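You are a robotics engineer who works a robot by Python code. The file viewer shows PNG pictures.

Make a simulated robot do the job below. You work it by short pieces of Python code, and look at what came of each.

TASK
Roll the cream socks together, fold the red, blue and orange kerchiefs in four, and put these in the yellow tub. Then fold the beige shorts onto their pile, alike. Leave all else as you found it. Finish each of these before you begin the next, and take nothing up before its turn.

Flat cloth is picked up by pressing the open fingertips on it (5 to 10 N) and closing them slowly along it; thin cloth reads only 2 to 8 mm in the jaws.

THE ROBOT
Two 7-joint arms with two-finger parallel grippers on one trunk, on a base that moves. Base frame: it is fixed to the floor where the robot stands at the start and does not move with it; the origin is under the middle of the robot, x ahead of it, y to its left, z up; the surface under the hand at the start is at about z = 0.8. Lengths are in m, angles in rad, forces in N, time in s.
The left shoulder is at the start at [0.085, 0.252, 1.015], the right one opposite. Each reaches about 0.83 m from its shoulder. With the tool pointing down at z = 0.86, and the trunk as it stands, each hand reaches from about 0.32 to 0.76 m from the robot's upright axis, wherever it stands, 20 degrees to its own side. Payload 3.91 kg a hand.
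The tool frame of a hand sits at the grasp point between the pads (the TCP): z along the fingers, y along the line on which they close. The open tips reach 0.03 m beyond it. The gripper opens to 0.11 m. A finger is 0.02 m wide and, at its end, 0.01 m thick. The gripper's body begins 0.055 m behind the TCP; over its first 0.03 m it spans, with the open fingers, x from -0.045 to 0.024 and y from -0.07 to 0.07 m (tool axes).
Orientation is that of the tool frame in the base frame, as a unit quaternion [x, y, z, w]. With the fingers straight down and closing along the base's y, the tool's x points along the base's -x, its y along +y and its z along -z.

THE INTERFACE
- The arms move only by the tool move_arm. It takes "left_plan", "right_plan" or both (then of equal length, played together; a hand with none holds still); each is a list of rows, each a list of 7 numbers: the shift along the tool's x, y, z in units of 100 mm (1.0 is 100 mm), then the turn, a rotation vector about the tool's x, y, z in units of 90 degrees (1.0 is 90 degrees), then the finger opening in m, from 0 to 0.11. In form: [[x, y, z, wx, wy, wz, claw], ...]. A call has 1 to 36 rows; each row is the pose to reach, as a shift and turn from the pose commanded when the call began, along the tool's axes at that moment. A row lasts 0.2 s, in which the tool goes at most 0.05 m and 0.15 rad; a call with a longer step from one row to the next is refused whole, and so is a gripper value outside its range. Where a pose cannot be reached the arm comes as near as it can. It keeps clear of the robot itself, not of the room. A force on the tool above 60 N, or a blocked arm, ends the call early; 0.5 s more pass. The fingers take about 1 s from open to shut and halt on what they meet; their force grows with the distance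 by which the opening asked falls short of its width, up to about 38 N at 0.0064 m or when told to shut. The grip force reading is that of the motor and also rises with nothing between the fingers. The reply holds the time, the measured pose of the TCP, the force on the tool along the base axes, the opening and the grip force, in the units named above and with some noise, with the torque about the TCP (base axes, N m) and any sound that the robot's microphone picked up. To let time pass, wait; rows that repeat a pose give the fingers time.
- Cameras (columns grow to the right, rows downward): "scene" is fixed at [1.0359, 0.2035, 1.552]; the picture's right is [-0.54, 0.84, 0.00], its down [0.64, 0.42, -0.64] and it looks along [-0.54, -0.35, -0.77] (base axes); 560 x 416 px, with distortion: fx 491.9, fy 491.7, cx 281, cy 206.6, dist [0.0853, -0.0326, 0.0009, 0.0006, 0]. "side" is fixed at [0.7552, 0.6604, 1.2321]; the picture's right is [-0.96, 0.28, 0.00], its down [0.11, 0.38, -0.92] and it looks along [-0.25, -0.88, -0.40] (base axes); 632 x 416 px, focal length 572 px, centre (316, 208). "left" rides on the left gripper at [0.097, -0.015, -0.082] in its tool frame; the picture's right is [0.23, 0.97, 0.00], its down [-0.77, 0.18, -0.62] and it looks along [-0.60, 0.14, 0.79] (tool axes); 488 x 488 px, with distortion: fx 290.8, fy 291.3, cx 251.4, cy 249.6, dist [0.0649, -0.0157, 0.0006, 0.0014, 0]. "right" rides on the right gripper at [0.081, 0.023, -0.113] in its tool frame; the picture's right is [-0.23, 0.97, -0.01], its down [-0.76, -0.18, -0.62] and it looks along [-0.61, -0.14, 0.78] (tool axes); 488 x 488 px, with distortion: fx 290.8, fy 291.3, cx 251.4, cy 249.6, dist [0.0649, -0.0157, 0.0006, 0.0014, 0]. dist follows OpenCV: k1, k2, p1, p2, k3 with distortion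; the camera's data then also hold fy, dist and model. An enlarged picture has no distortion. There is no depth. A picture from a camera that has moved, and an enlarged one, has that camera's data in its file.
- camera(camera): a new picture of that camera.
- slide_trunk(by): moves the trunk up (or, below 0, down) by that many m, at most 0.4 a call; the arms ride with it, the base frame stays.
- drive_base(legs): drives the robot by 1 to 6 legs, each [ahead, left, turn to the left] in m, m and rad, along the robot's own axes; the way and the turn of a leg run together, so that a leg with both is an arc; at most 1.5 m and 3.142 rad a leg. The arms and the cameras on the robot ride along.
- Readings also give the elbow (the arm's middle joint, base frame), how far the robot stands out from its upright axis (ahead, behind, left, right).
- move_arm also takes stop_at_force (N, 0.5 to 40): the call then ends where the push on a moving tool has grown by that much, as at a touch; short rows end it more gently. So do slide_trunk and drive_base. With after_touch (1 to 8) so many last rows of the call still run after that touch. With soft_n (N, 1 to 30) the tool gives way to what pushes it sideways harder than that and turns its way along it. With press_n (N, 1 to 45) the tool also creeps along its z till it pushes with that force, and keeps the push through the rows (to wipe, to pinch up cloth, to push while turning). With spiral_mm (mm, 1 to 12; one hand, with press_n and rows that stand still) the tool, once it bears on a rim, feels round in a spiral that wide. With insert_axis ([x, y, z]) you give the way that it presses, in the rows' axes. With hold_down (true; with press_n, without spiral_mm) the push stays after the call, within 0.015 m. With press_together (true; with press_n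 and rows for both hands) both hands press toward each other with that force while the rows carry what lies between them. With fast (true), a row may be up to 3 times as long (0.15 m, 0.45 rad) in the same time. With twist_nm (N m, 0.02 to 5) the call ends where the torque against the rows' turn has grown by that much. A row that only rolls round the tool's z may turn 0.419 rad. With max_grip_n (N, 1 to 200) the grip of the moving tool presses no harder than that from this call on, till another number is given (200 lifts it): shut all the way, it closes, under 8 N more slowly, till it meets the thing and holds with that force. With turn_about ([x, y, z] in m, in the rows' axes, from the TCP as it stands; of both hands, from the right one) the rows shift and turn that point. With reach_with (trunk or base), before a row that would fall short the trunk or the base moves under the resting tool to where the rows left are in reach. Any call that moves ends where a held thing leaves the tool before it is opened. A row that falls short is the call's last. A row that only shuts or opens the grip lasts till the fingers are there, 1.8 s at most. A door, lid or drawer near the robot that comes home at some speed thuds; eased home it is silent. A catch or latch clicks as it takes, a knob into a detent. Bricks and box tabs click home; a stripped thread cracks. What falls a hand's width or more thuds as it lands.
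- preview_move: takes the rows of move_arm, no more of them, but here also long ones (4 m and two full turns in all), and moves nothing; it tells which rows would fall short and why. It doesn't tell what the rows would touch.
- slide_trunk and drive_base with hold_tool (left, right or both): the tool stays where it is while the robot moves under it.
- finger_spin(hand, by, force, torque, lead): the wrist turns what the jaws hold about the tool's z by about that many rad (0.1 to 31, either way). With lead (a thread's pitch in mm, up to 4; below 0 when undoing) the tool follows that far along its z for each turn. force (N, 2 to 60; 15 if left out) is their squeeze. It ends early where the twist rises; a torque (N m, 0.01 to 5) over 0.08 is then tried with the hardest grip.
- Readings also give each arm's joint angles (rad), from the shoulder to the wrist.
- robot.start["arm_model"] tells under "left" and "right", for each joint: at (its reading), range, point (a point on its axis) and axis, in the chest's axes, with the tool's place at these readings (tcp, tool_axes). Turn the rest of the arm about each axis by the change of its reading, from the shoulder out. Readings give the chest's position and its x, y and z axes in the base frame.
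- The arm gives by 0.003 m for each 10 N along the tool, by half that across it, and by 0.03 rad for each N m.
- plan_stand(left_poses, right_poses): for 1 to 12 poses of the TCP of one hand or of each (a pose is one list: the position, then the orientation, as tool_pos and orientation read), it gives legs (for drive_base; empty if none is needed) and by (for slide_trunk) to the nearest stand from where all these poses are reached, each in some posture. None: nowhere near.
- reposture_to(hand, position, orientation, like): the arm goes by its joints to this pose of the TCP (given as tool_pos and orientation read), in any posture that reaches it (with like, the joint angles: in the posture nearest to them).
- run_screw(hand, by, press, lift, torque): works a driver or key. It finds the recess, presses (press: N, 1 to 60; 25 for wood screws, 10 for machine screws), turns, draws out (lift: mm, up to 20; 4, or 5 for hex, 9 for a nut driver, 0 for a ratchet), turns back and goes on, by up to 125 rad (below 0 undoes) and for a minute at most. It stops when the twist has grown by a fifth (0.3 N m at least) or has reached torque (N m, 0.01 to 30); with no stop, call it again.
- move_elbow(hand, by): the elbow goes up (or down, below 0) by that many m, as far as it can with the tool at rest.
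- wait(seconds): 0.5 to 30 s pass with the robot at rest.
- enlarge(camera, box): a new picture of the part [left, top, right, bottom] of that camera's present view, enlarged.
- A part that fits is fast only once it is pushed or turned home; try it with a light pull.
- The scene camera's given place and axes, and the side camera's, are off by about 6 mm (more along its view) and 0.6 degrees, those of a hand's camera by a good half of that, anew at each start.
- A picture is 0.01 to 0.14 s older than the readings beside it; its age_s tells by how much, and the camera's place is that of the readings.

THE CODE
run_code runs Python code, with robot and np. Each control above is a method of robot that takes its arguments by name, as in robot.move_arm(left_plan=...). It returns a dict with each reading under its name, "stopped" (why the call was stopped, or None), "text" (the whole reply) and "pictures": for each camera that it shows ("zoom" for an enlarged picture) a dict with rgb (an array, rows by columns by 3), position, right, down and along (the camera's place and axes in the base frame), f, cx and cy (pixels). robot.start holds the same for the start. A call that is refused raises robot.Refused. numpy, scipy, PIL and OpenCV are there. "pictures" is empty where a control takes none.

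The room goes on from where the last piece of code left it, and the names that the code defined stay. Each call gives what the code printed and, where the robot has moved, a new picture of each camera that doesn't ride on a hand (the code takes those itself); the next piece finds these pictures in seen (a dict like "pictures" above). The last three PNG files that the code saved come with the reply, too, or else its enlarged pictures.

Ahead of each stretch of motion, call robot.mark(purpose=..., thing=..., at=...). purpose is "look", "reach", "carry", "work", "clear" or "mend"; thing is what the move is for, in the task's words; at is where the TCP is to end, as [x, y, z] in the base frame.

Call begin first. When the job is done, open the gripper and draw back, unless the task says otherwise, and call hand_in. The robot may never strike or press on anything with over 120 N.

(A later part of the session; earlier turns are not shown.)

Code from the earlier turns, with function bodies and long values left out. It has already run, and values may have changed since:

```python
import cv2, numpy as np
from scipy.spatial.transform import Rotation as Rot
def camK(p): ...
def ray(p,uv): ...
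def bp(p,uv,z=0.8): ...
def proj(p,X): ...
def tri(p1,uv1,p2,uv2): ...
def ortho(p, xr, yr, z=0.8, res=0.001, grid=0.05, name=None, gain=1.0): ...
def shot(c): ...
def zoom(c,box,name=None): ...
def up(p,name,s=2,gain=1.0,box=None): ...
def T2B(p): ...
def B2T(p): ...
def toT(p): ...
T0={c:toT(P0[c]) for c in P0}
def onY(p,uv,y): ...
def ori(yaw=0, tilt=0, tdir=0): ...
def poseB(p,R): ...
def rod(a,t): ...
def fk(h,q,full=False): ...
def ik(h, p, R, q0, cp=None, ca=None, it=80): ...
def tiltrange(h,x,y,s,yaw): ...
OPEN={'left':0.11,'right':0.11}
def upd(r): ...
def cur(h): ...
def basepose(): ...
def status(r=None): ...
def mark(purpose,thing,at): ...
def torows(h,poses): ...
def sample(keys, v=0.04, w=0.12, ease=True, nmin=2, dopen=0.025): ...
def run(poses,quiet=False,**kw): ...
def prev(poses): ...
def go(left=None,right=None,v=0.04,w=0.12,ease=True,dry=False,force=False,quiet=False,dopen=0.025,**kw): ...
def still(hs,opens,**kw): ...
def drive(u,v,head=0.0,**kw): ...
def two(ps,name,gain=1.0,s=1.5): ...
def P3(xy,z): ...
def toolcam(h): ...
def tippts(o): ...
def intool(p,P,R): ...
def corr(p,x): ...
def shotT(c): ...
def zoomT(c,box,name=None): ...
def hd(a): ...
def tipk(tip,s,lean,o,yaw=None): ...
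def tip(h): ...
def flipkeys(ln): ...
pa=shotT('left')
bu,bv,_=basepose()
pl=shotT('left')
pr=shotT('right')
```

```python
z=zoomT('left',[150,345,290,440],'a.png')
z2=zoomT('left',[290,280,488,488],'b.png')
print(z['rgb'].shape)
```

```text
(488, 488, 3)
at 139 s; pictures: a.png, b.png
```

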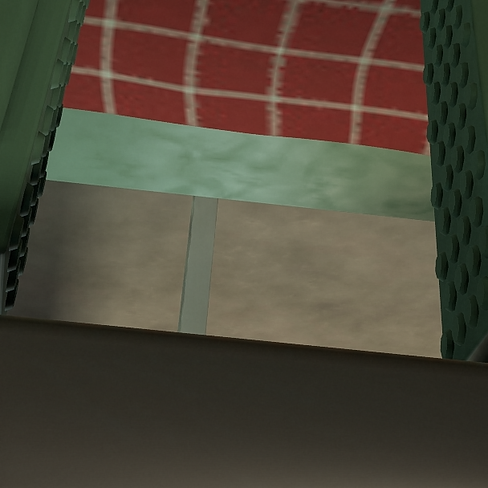

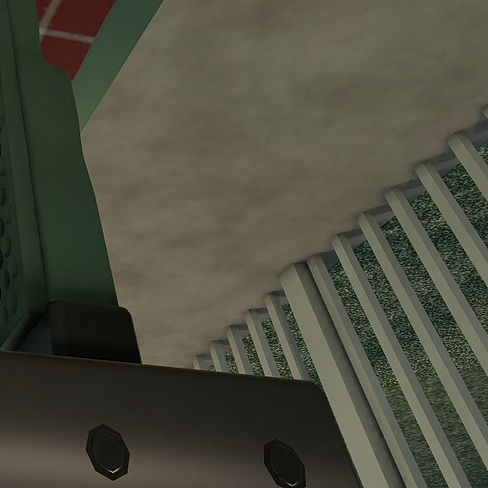

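```python
pl_prev=pl; zprev=z
drive(-0.04,0.915)
pl=shotT('left'); pr=shotT('right'); two([pl,pr],'a.png',s=1.6)
A=ortho(pl,(0.3,0.75),(0.7,1.2),z=0.802,res=0.0007,name='b.png',gain=1.2)
B=ortho(pr,(0.3,0.75),(0.7,1.2),z=0.802,res=0.0007,name='c.png',gain=1.2)
```

```text
left p [0.4895 1.0953 0.9993] z [-0.   -0.01 -1.  ] yaw 89.2 open 0.045 grip 0.0 F [ 0.1 -0.3 -0.2] elb [0.32 1.34 1.11]
right p [0.4867 0.796  1.0003] z [-0. -0. -1.] yaw -90.4 open 0.0447 grip 0.0 F [ 4.8  0.2 -3.5] elb [0.32 0.54 1.16]
t 142.4 base [-0.041  0.928 -0.005]
at 142 s; pictures: scene, side, a.png, b.png, c.png
```

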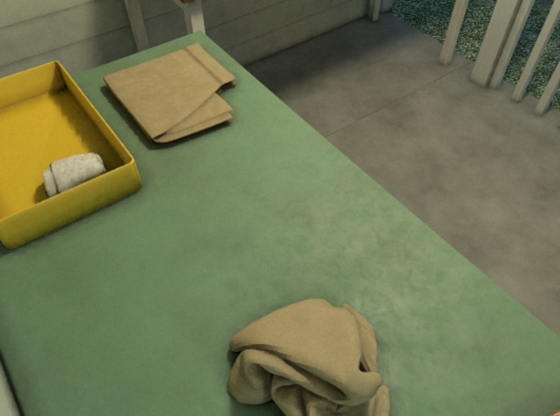

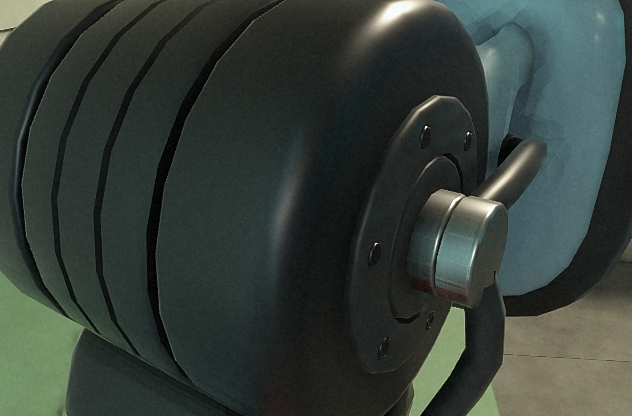

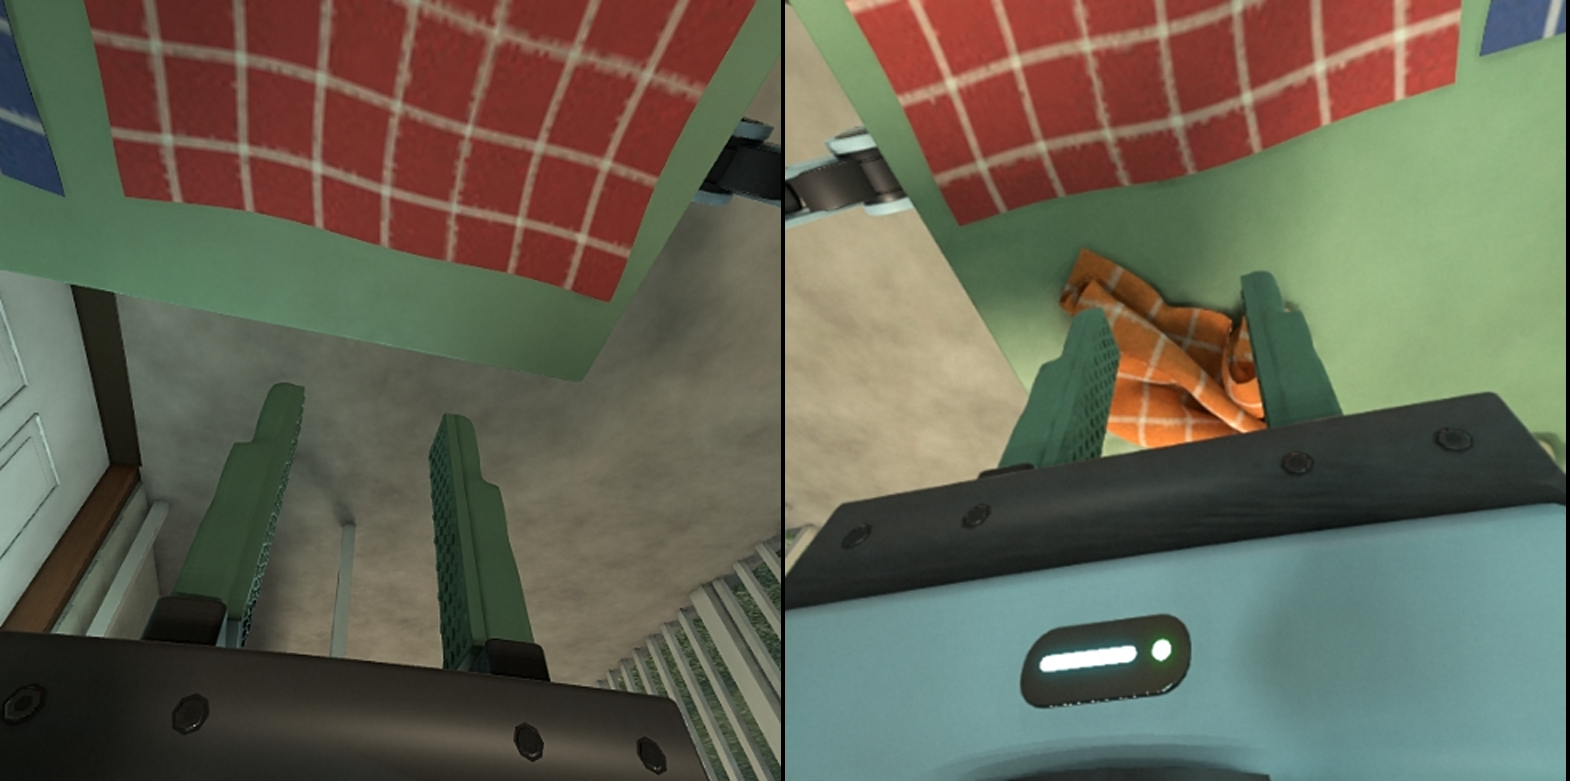

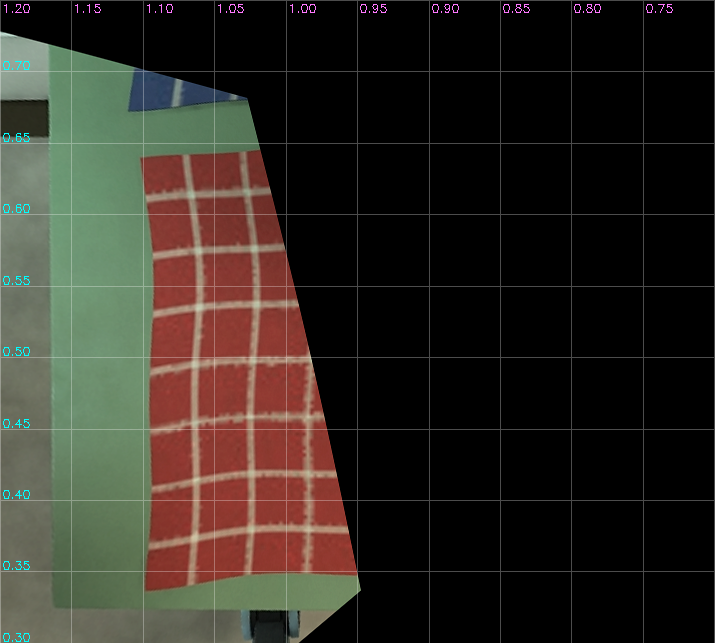

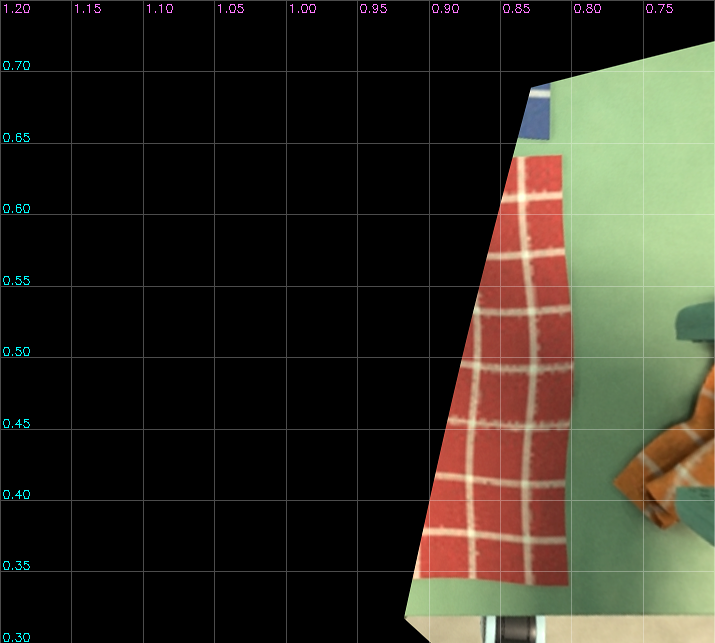

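```python
ZT={'left':0.803,'right':0.7995}   # tip height at which each hand meets the bare table
def tk(tipp,R,o): return (np.array(tipp,float)-R.apply([0,0,0.03]),R,o)
def pinch(hs,o,press=6,nwait=5,nclose=7,**kw):
    plans={}
    for h in hs:
        oo=o[h] if isinstance(o,dict) else o
        rows=[[0,0,0,0,0,0,oo]]*nwait+[[-0.002*(i+1),0,0,0,0,0,float(oo*(1-(i+1)/nclose))] for i in range(nclose)]
        rows.append(rows[-1]); plans[h+'_plan']=[[float(x) for x in r] for r in rows]; OPEN[h]=0.0
    r=upd(robot.move_arm(**plans,press_n=press,**kw)); status(r); return r
RL=ori(90,7,-90); RR=ori(-90,7,90)
gL=(0.492,1.065); gR=(0.491,0.829)
mark('reach','red kerchief',P3(gL,0.834))
go(left=[tk(P3(gL,0.85),RL,0.036),tk(P3(gL,0.812),RL,0.036)],right=[tk(P3(gR,0.847),RR,0.036),tk(P3(gR,0.809),RR,0.036)],v=[0.04,0.02])
pa=shotT('left'); pb=shotT('right')
ortho(pa,(0.42,0.57),(1.0,1.13),z=0.803,res=0.0003,grid=0.01,name='b.png',gain=1.2)
ortho(pb,(0.42,0.57),(0.77,0.90),z=0.80,res=0.0003,grid=0.01,name='c.png',gain=1.2)
two([pa,pb],'a.png',s=1.4)
```

```text
7 rows; preview: every row is in reach
left p [0.4921 1.0679 0.8416] z [-0.   -0.12 -0.99] yaw -269.7 open 0.0357 grip 0.2 F [-0.  -0.8 -0.1] elb [0.33 1.35 1.03]
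right p [0.4902 0.8245 0.8385] z [ 0.    0.12 -0.99] yaw -90.1 open 0.0362 grip 0.0 F [ 4.8 -0.5 -3. ] elb [0.34 0.54 1.08]
t 144.8 base [-0.041  0.927 -0.005]
at 145 s; pictures: scene, side, b.png, c.png, a.png
```

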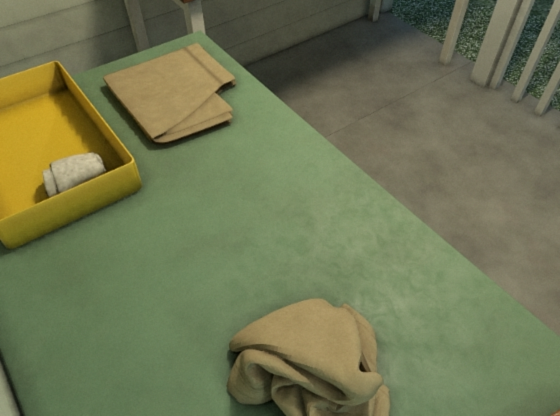

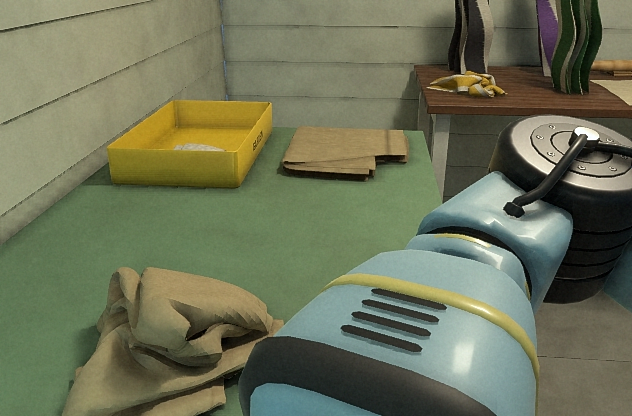

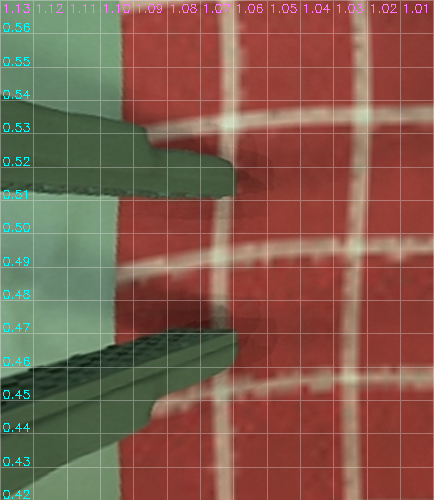

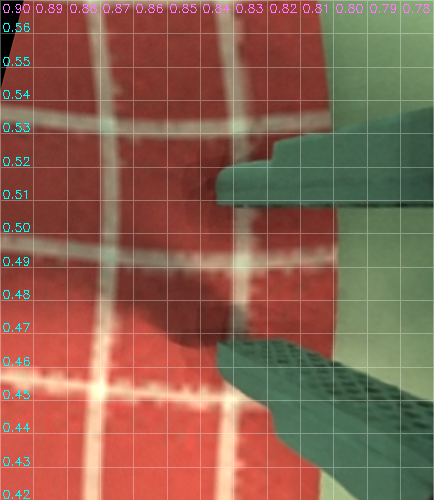

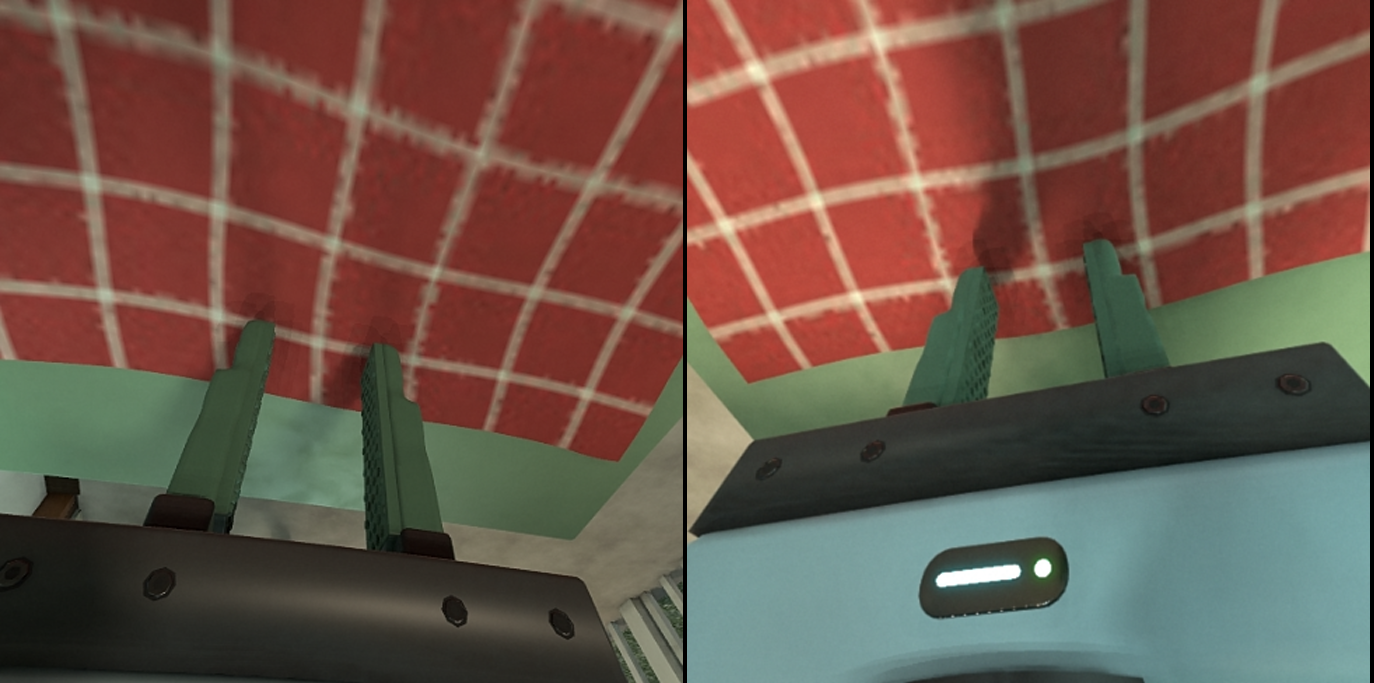

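```python
pinch(['left','right'],0.036,press=6)
pa=shotT('left'); pb=shotT('right'); two([pa,pb],'a.png',s=1.4)
```

```text
left p [0.491  1.0676 0.8353] z [ 0.01 -0.12 -0.99] yaw -269.9 open 0.0018 grip 38.1 F [-0.5 -1.7  5.1] elb [0.33 1.35 1.03]
right p [0.4904 0.8256 0.8299] z [ 0.    0.13 -0.99] yaw -90.1 open 0.0018 grip 37.9 F [4.6 1.5 6.4] elb [0.34 0.54 1.07]
t 149.0 base [-0.041  0.927 -0.005]
at 149 s; pictures: scene, side, a.png
```

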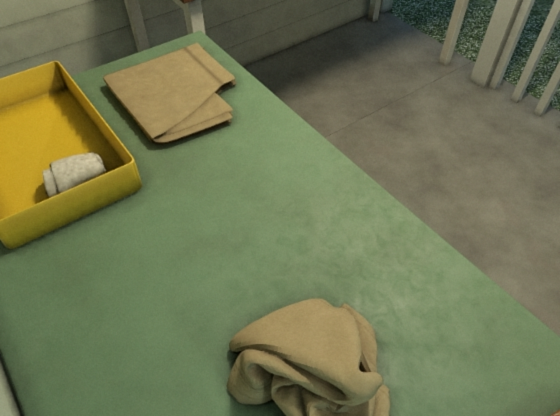

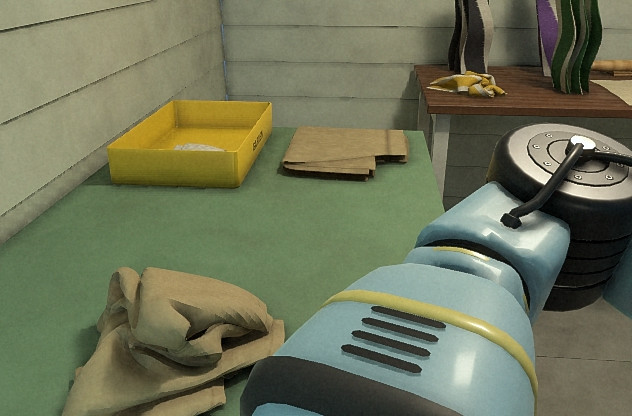

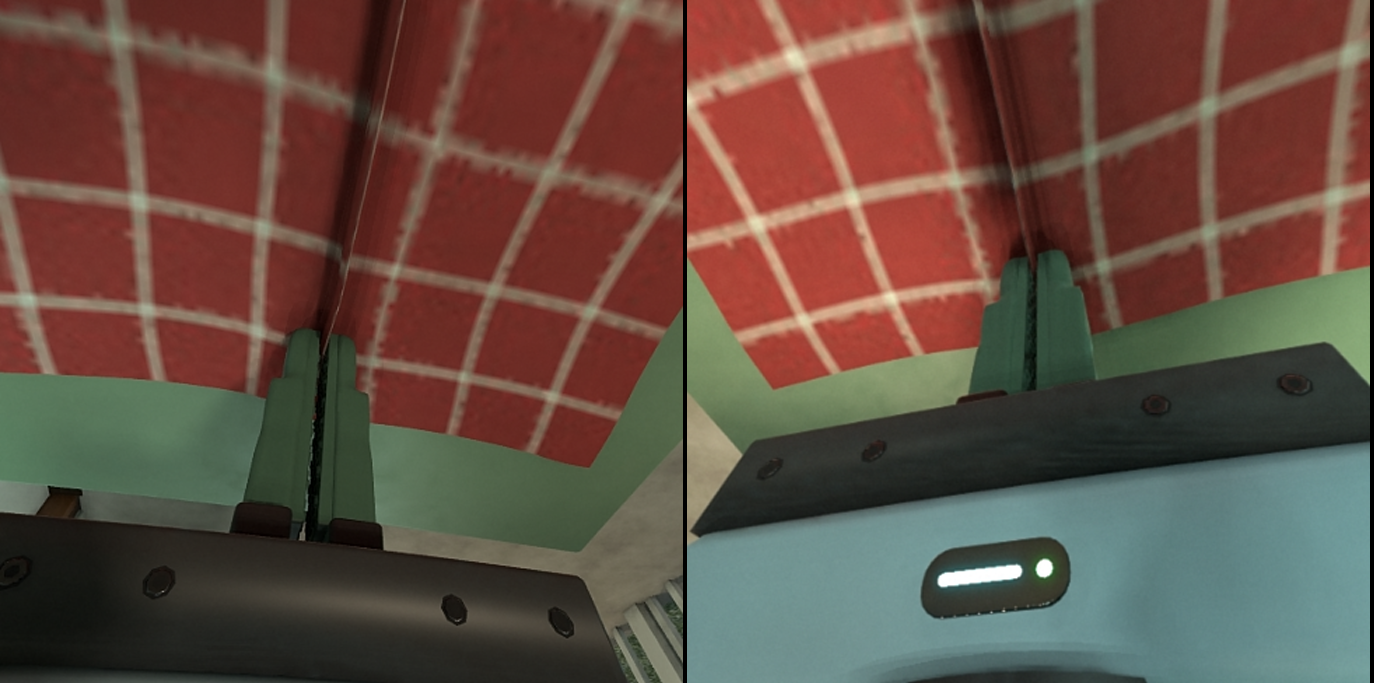

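```python
def lean(R,deg,head):
    ax=np.array([np.sin(np.radians(head)),-np.cos(np.radians(head)),0]); return Rot.from_rotvec(ax*np.radians(deg))*R
def both(u,h,ln,o,vl,vr,RL,RR,du=0.0):
    return tk((u+du,vl,ZT['left']+0.002+h),lean(RL,ln,0),o),tk((u,vr,ZT['right']+h),lean(RR,ln,0),o)
def go2(ks,**kw): return go(left=[k[0] for k in ks],right=[k[1] for k in ks],**kw)
vl,vr=tip('left')[1],tip('right')[1]; print(vl,vr)
mark('work','red kerchief',(0.43,vl,0.84))
go2([both(0.505,0.05,0,0,vl,vr,RL,RR),both(0.585,0.152,0,0,vl,vr,RL,RR)],v=0.028)
pa=shotT('left'); pb=shotT('right'); two([pa,pb],'a.png',s=1.4)
```

```text
1.0639411773220848 0.8294083293474688
8 rows; preview: every row is in reach
left p [0.5863 1.068  0.9824] z [-0.01 -0.13 -0.99] yaw -269.9 open 0.0018 grip 38.3 F [-0.3 -2.4 -0.5] elb [0.36 1.28 1.09]
right p [0.5851 0.8261 0.9767] z [ 0.    0.12 -0.99] yaw -90.1 open 0.0018 grip 37.8 F [ 4.8  1.5 -3.1] elb [0.35 0.6  1.12]
t 151.1 base [-0.041  0.927 -0.005]
at 152 s; pictures: scene, side, a.png
```

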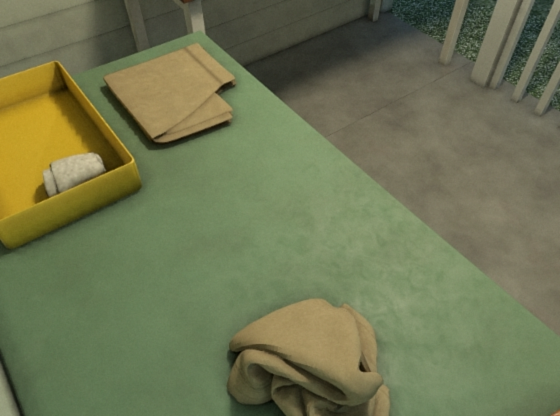

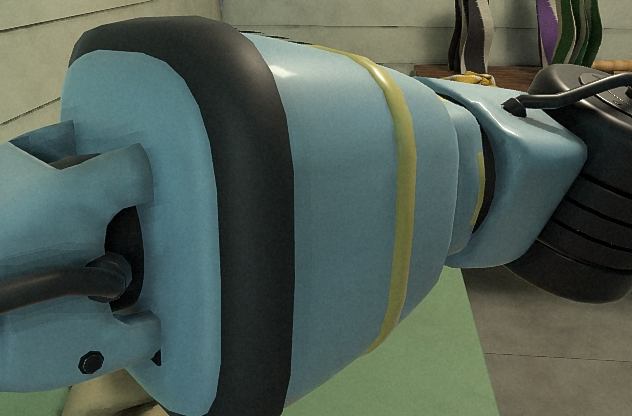

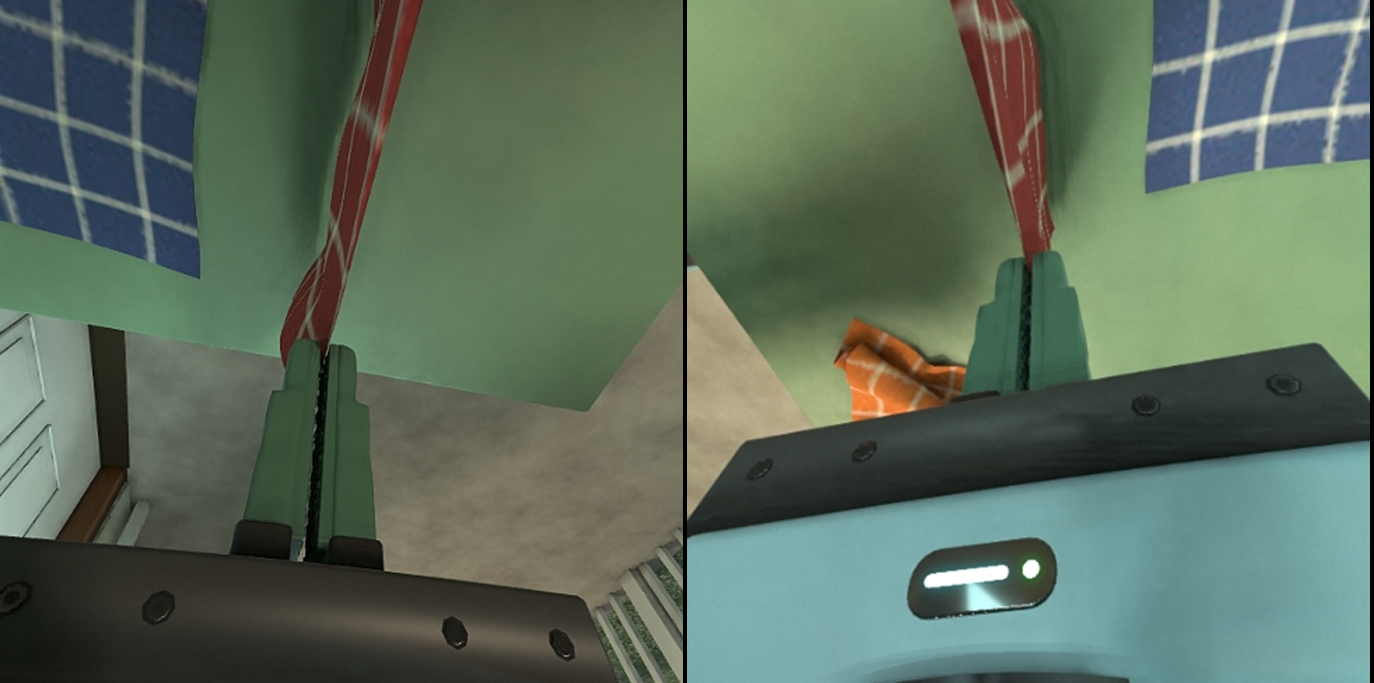

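```python
go2([both(0.565,0.125,4,0,vl,vr,RL,RR),both(0.50,0.066,18,0,vl-0.0005,vr+0.0005,RL,RR),both(0.438,0.012,34,0,vl-0.001,vr+0.001,RL,RR)],v=0.018)
pa=shotT('left'); pb=shotT('right'); two([pa,pb],'a.png',s=1.4)
```

```text
14 rows; preview: every row is in reach
left p [0.4218 1.0673 0.8424] z [ 0.55 -0.12 -0.82] yaw 89.6 open 0.0018 grip 37.8 F [-0.  -0.5  0. ] elb [0.3  1.4  1.03]
right p [0.4212 0.8254 0.8366] z [ 0.55  0.12 -0.83] yaw -89.5 open 0.0018 grip 37.9 F [ 3.7  1.1 -4.1] elb [0.33 0.51 1.1 ]
t 154.7 base [-0.041  0.927 -0.005]
at 155 s; pictures: scene, side, a.png
```

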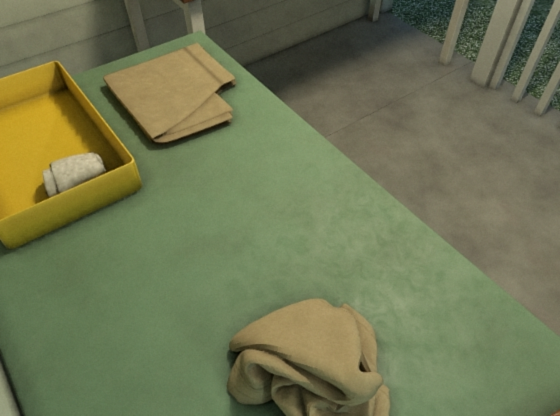

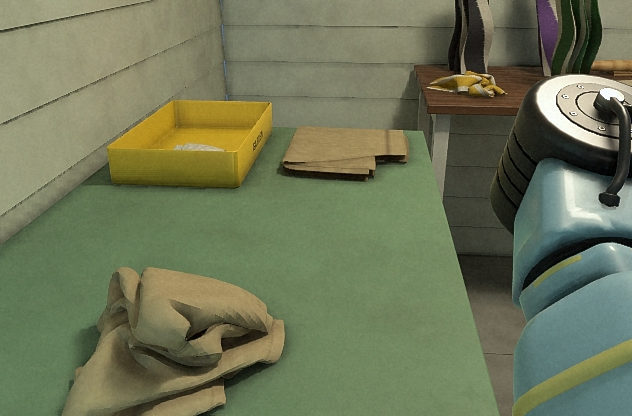

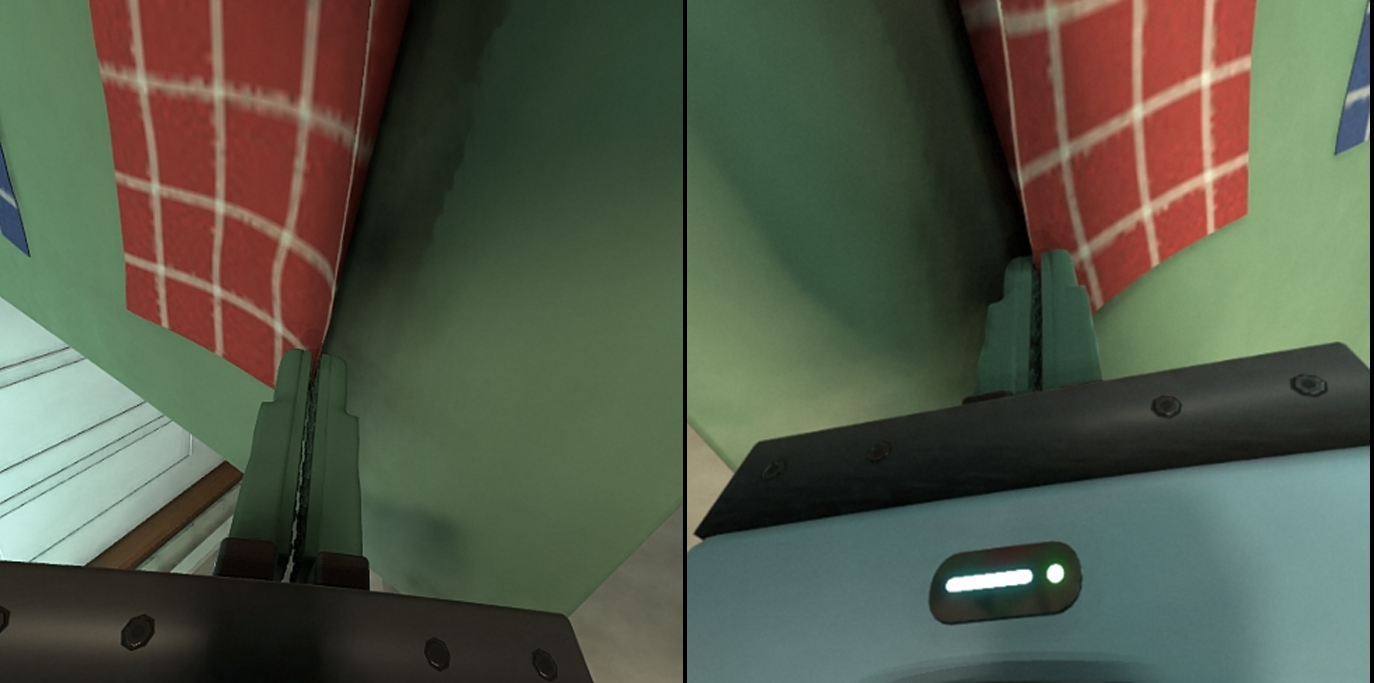

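```python
def release_keys(h,o=0.014,back=0.026):
    P,R=cur(h); y=R.apply([0,1,0]); z=R.apply([0,0,1]); yu=y if y[2]>0 else -y
    return [(P+0.3*o*yu,R,o),(P+0.3*o*yu-back*z,R,o+0.002)]
mark('clear','red kerchief',(0.50,0.947,0.93))
kl=release_keys('left'); kr=release_keys('right'); bu,bv,_=basepose()
go(left=kl+[((0.42,1.12,0.93),ori(90),0.036),((bu+0.50,bv+0.30,1.0),ori(90),0.036)],right=kr+[((0.43,0.84,0.92),ori(-65),0.036),((0.50,0.947,0.945),ori(0),0.036)],v=[0.006,0.015,0.04,0.04],w=0.14,dopen=0.008)
pr=shotT('right'); pl=shotT('left'); two([pl,pr],'a.png',s=1.4)
ortho(pr,(0.36,0.64),(0.76,1.14),z=0.802,res=0.0004,grid=0.02,name='b.png',gain=1.1)
```

```text
19 rows; preview: every row is in reach
left p [0.4587 1.2277 0.9993] z [ 0.  0. -1.] yaw -269.8 open 0.0357 grip 0.1 F [-0.1 -0.7 -0.4] elb [0.25 1.43 1.09]
right p [0.5005 0.9461 0.9449] z [-0.  0. -1.] yaw -0.3 open 0.0357 grip 0.1 F [-0.3  0.1  0. ] elb [0.36 0.67 1.12]
t 158.8 base [-0.041  0.927 -0.005]
at 159 s; pictures: scene, side, a.png, b.png
```

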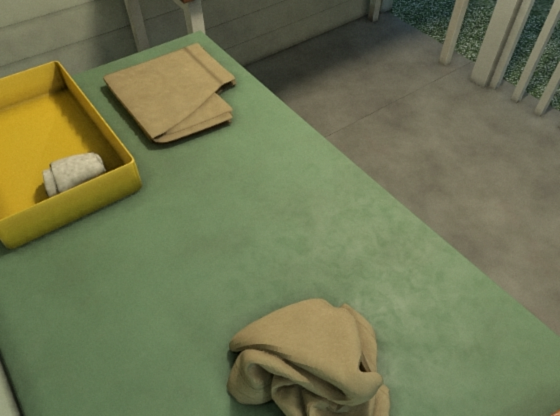

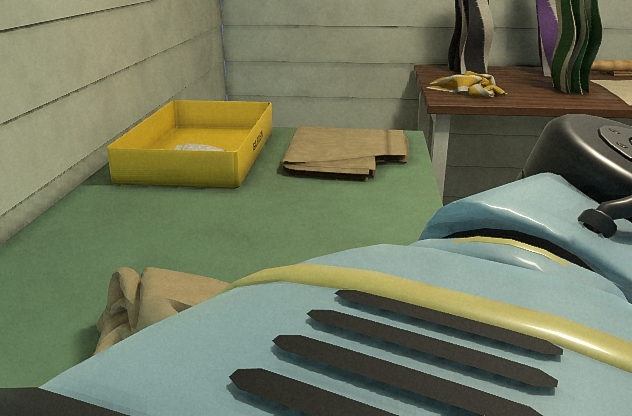

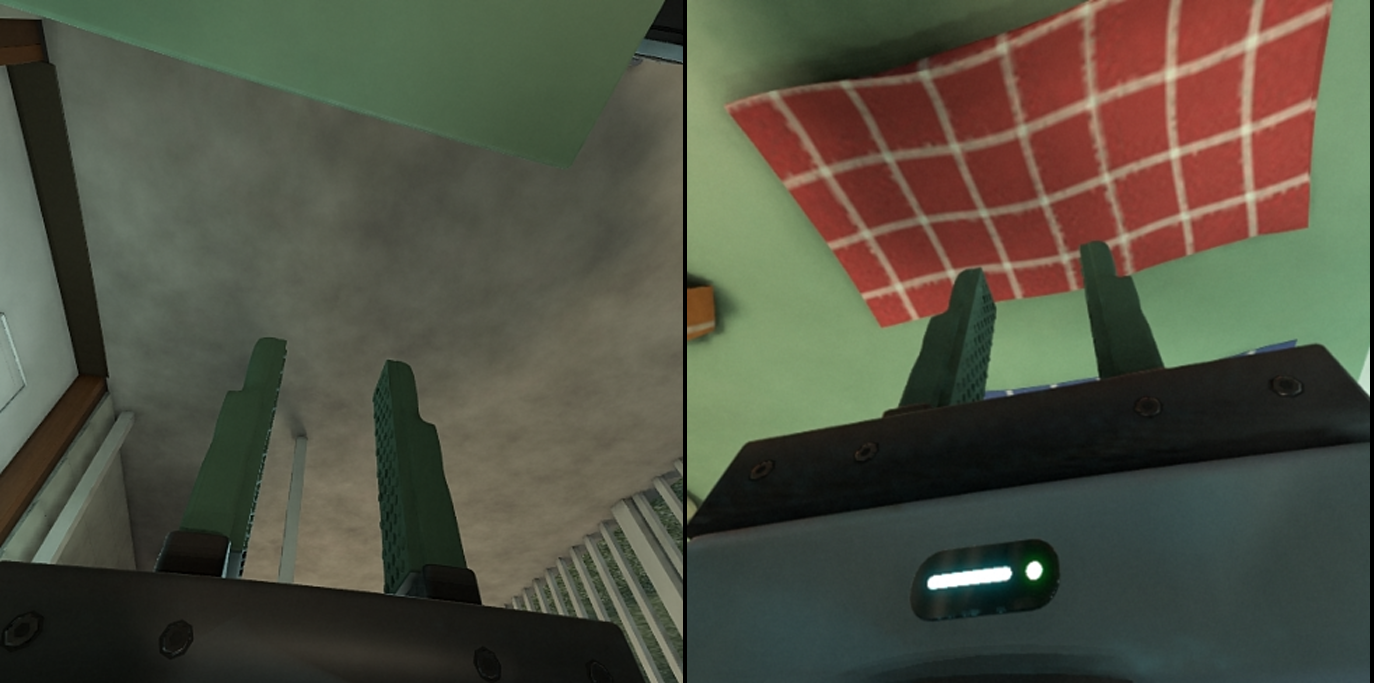

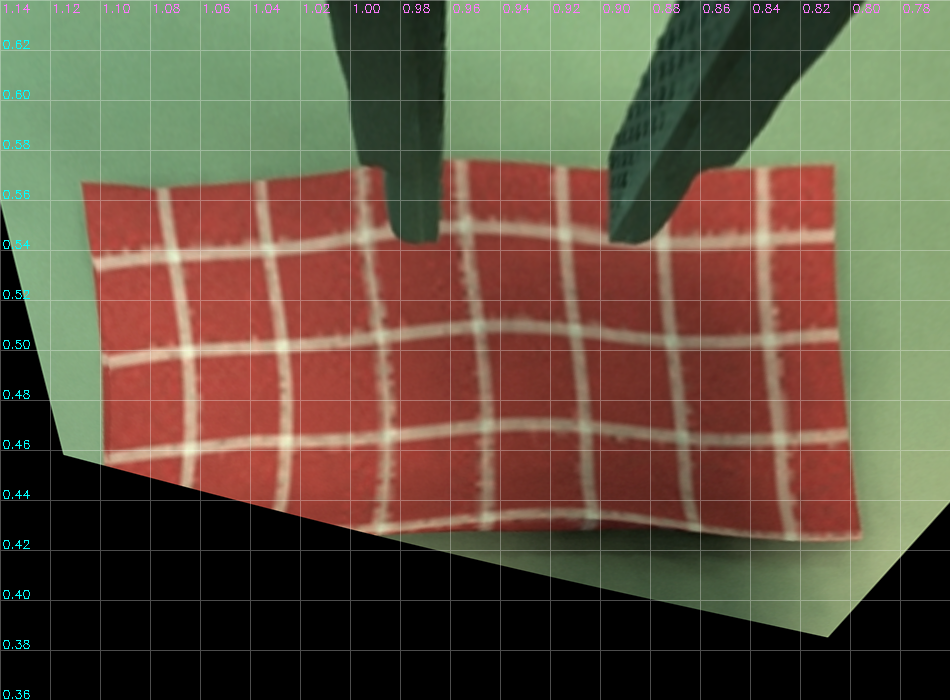

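```python
g=(0.493,0.951); R2=ori(2.5)
mark('reach','red kerchief',P3(g,0.832))
go(right=[tk(P3(g,0.84),R2,0.046),tk(P3(g,0.811),R2,0.046)],v=[0.035,0.02],quiet=True)
pinch(['right'],0.046,press=8,nclose=9)
pa=shotT('right')
mark('work','red kerchief',P3(g,0.99))
go(right=[tk(P3(g,0.85),R2,0)],v=0.018)
pb=shotT('right'); two([pa,pb],'a.png',s=1.4)
```

```text
6 rows; preview: every row is in reach
left p [0.4583 1.2276 0.9995] z [ 0.  0. -1.] yaw -269.8 open 0.0357 grip 0.0 F [ 0.  -0.3 -0.3] elb [0.25 1.43 1.09]
right p [0.4947 0.9513 0.8293] z [ 0.01 -0.   -1.  ] yaw 2.8 open 0.0018 grip 37.7 F [-1.9 -0.3  7.9] elb [0.38 0.67 1.06]
t 165.6 base [-0.041  0.927 -0.005]
5 rows; preview: every row is in reach
left p [0.4589 1.2275 0.999 ] z [ 0.  0. -1.] yaw -269.8 open 0.0357 grip 0.0 F [-0.2 -0.5 -0.2] elb [0.25 1.43 1.09]
right p [0.4938 0.9513 0.8766] z [-0. -0. -1.] yaw 2.2 open 0.0018 grip 38.0 F [0.1 0.3 0.2] elb [0.37 0.67 1.08]
t 166.9 base [-0.041  0.927 -0.005]
at 167 s; pictures: scene, side, a.png
```

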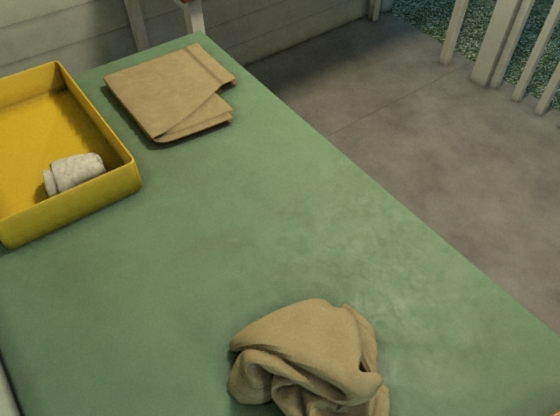

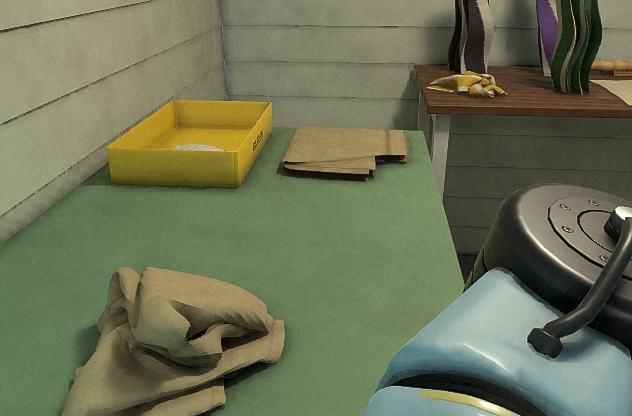

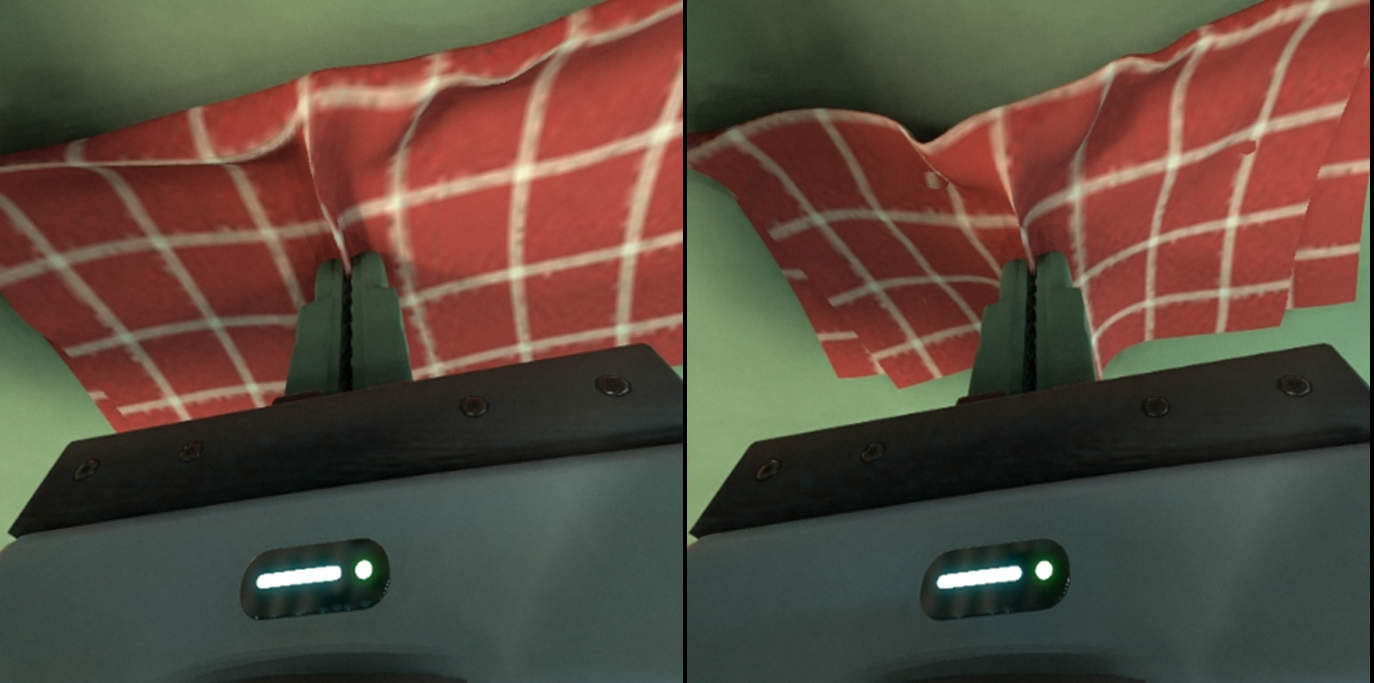

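```python
mark('mend','red kerchief',P3(g,0.832))
go(right=[tk(P3(g,0.8025),R2,0)],v=0.014,quiet=True)
go(right=[tk(P3(g,0.8005),R2,0.05)],dopen=0.008,ease=False)
go(right=[tk(P3(g,0.84),R2,0.05),tk((0.51,0.92,0.92),ori(0),0.036)],v=[0.025,0.035])
pr=shotT('right'); up(pr,'a.png')
ortho(pr,(0.36,0.64),(0.76,1.14),z=0.802,res=0.0004,grid=0.02,name='b.png',gain=1.1)
```

```text
5 rows; preview: every row is in reach
7 rows; preview: every row is in reach
left p [0.4589 1.2275 0.9989] z [ 0.  0. -1.] yaw -269.8 open 0.0357 grip 0.0 F [-0.4 -0.5 -0.3] elb [0.25 1.43 1.09]
right p [0.4928 0.9512 0.8311] z [ 0.  0. -1.] yaw 2.2 open 0.0503 grip 0.0 F [-0.3  0.1  0.2] elb [0.38 0.67 1.06]
t 194.4 base [-0.041  0.927 -0.005]
6 rows; preview: every row is in reach
left p [0.4588 1.2275 0.9989] z [ 0.  0. -1.] yaw -269.8 open 0.0357 grip 0.0 F [-0.1 -0.4 -0.5] elb [0.25 1.43 1.09]
right p [0.5103 0.9201 0.9497] z [ 0.  0. -1.] yaw 0.4 open 0.0357 grip 0.0 F [-0.   0.3 -0.2] elb [0.36 0.65 1.12]
t 196.4 base [-0.041  0.927 -0.005]
at 196 s; pictures: scene, side, a.png, b.png
```

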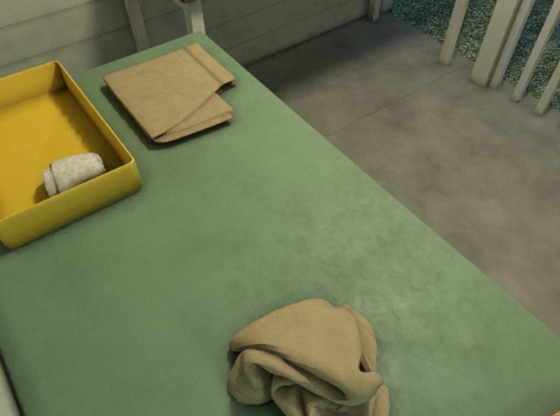

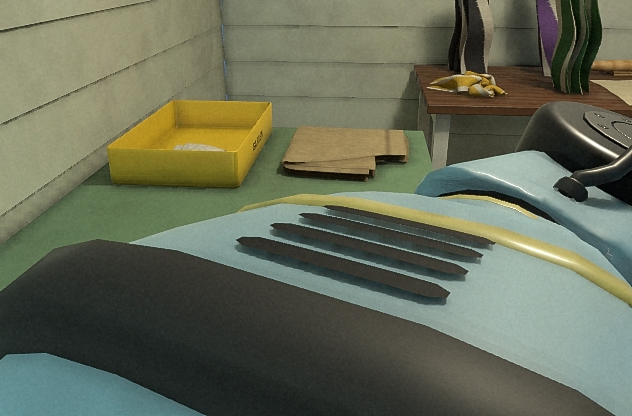

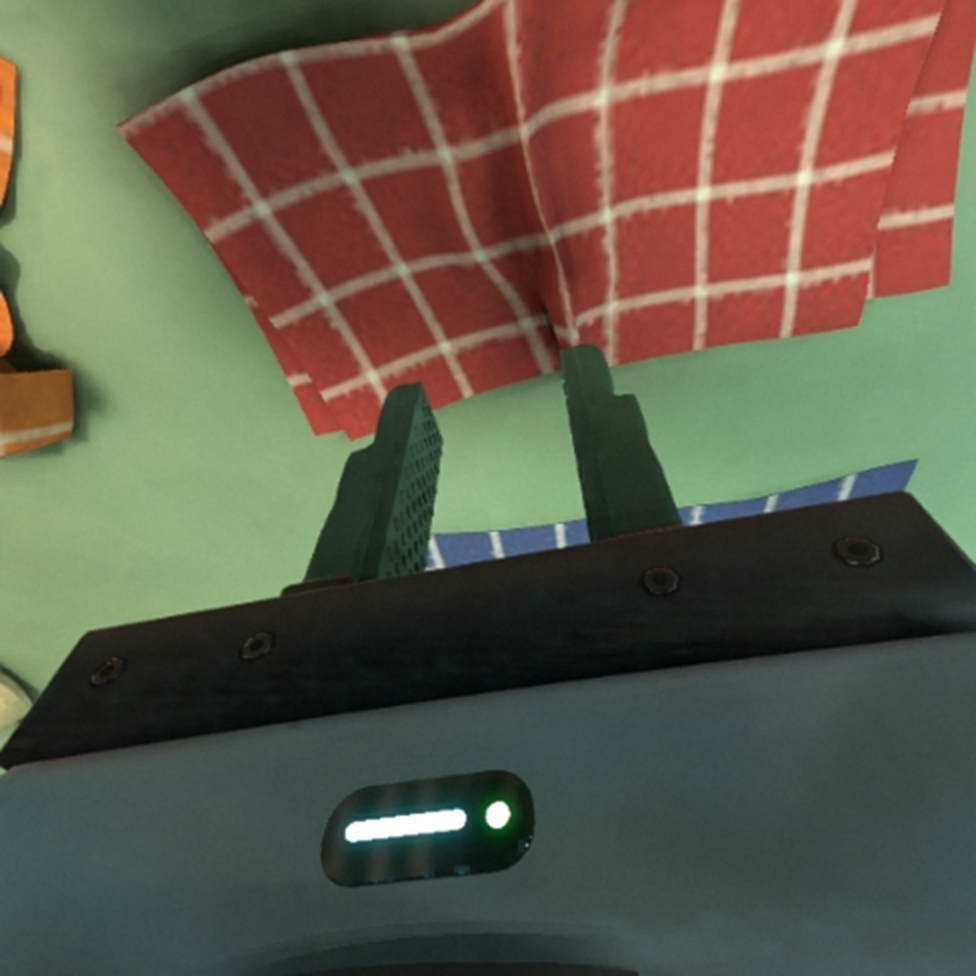

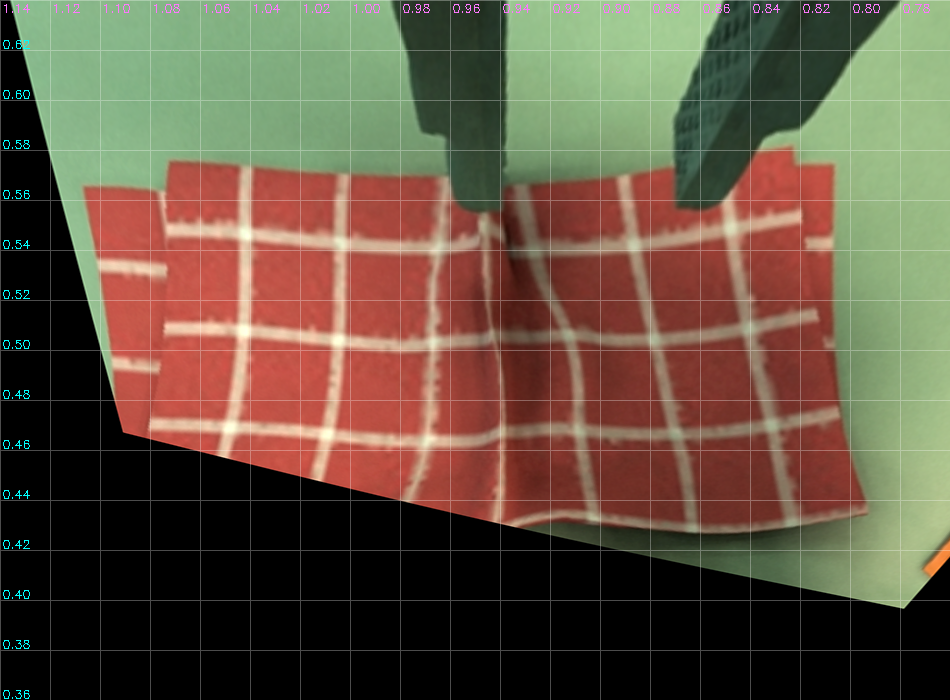

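```python
aL=np.array([0.545,1.052]); aR=np.array([0.552,0.842]); R0=ori(0)
mark('mend','red kerchief',P3(aL,0.835))
go(left=[tk((0.53,1.08,0.88),ori(15),0.01),tk(P3(aL,0.812),R0,0.01)],right=[tk((0.55,0.845,0.86),R0,0.01),tk(P3(aR,0.808),R0,0.01)],v=[0.04,0.025],w=0.14,quiet=True)
def slide(moves,press=2.5,n=6,nwait=5):
    plans={}
    for h,dv in moves.items():
        P,R=cur(h); dl=R.inv().apply([dv[0],dv[1],0])*10
        plans[h+'_plan']=[[0,0,0,0,0,0,OPEN[h]]]*nwait+[[float(dl[0]*(i+1)/n),float(dl[1]*(i+1)/n),float(dl[2]*(i+1)/n),0,0,0,OPEN[h]] for i in range(n)]
    r=upd(robot.move_arm(**plans,press_n=press)); status(r); return r
slide({'left':(-0.007,0.031),'right':(-0.006,-0.015)})
pa=shotT('left'); pb=shotT('right'); two([pa,pb],'a.png',s=1.4)
```

```text
14 rows; preview: every row is in reach
left p [0.5369 1.0824 0.835 ] z [-0.   -0.01 -1.  ] yaw -0.2 open 0.0095 grip 0.1 F [ 0.4 -1.2  2.1] elb [0.35 1.33 1.02]
right p [0.5455 0.8273 0.8299] z [ 0. -0. -1.] yaw -0.2 open 0.0092 grip 0.1 F [0.3 1.3 2.2] elb [0.36 0.58 1.05]
t 202.3 base [-0.041  0.927 -0.005]
at 202 s; pictures: scene, side, a.png
```

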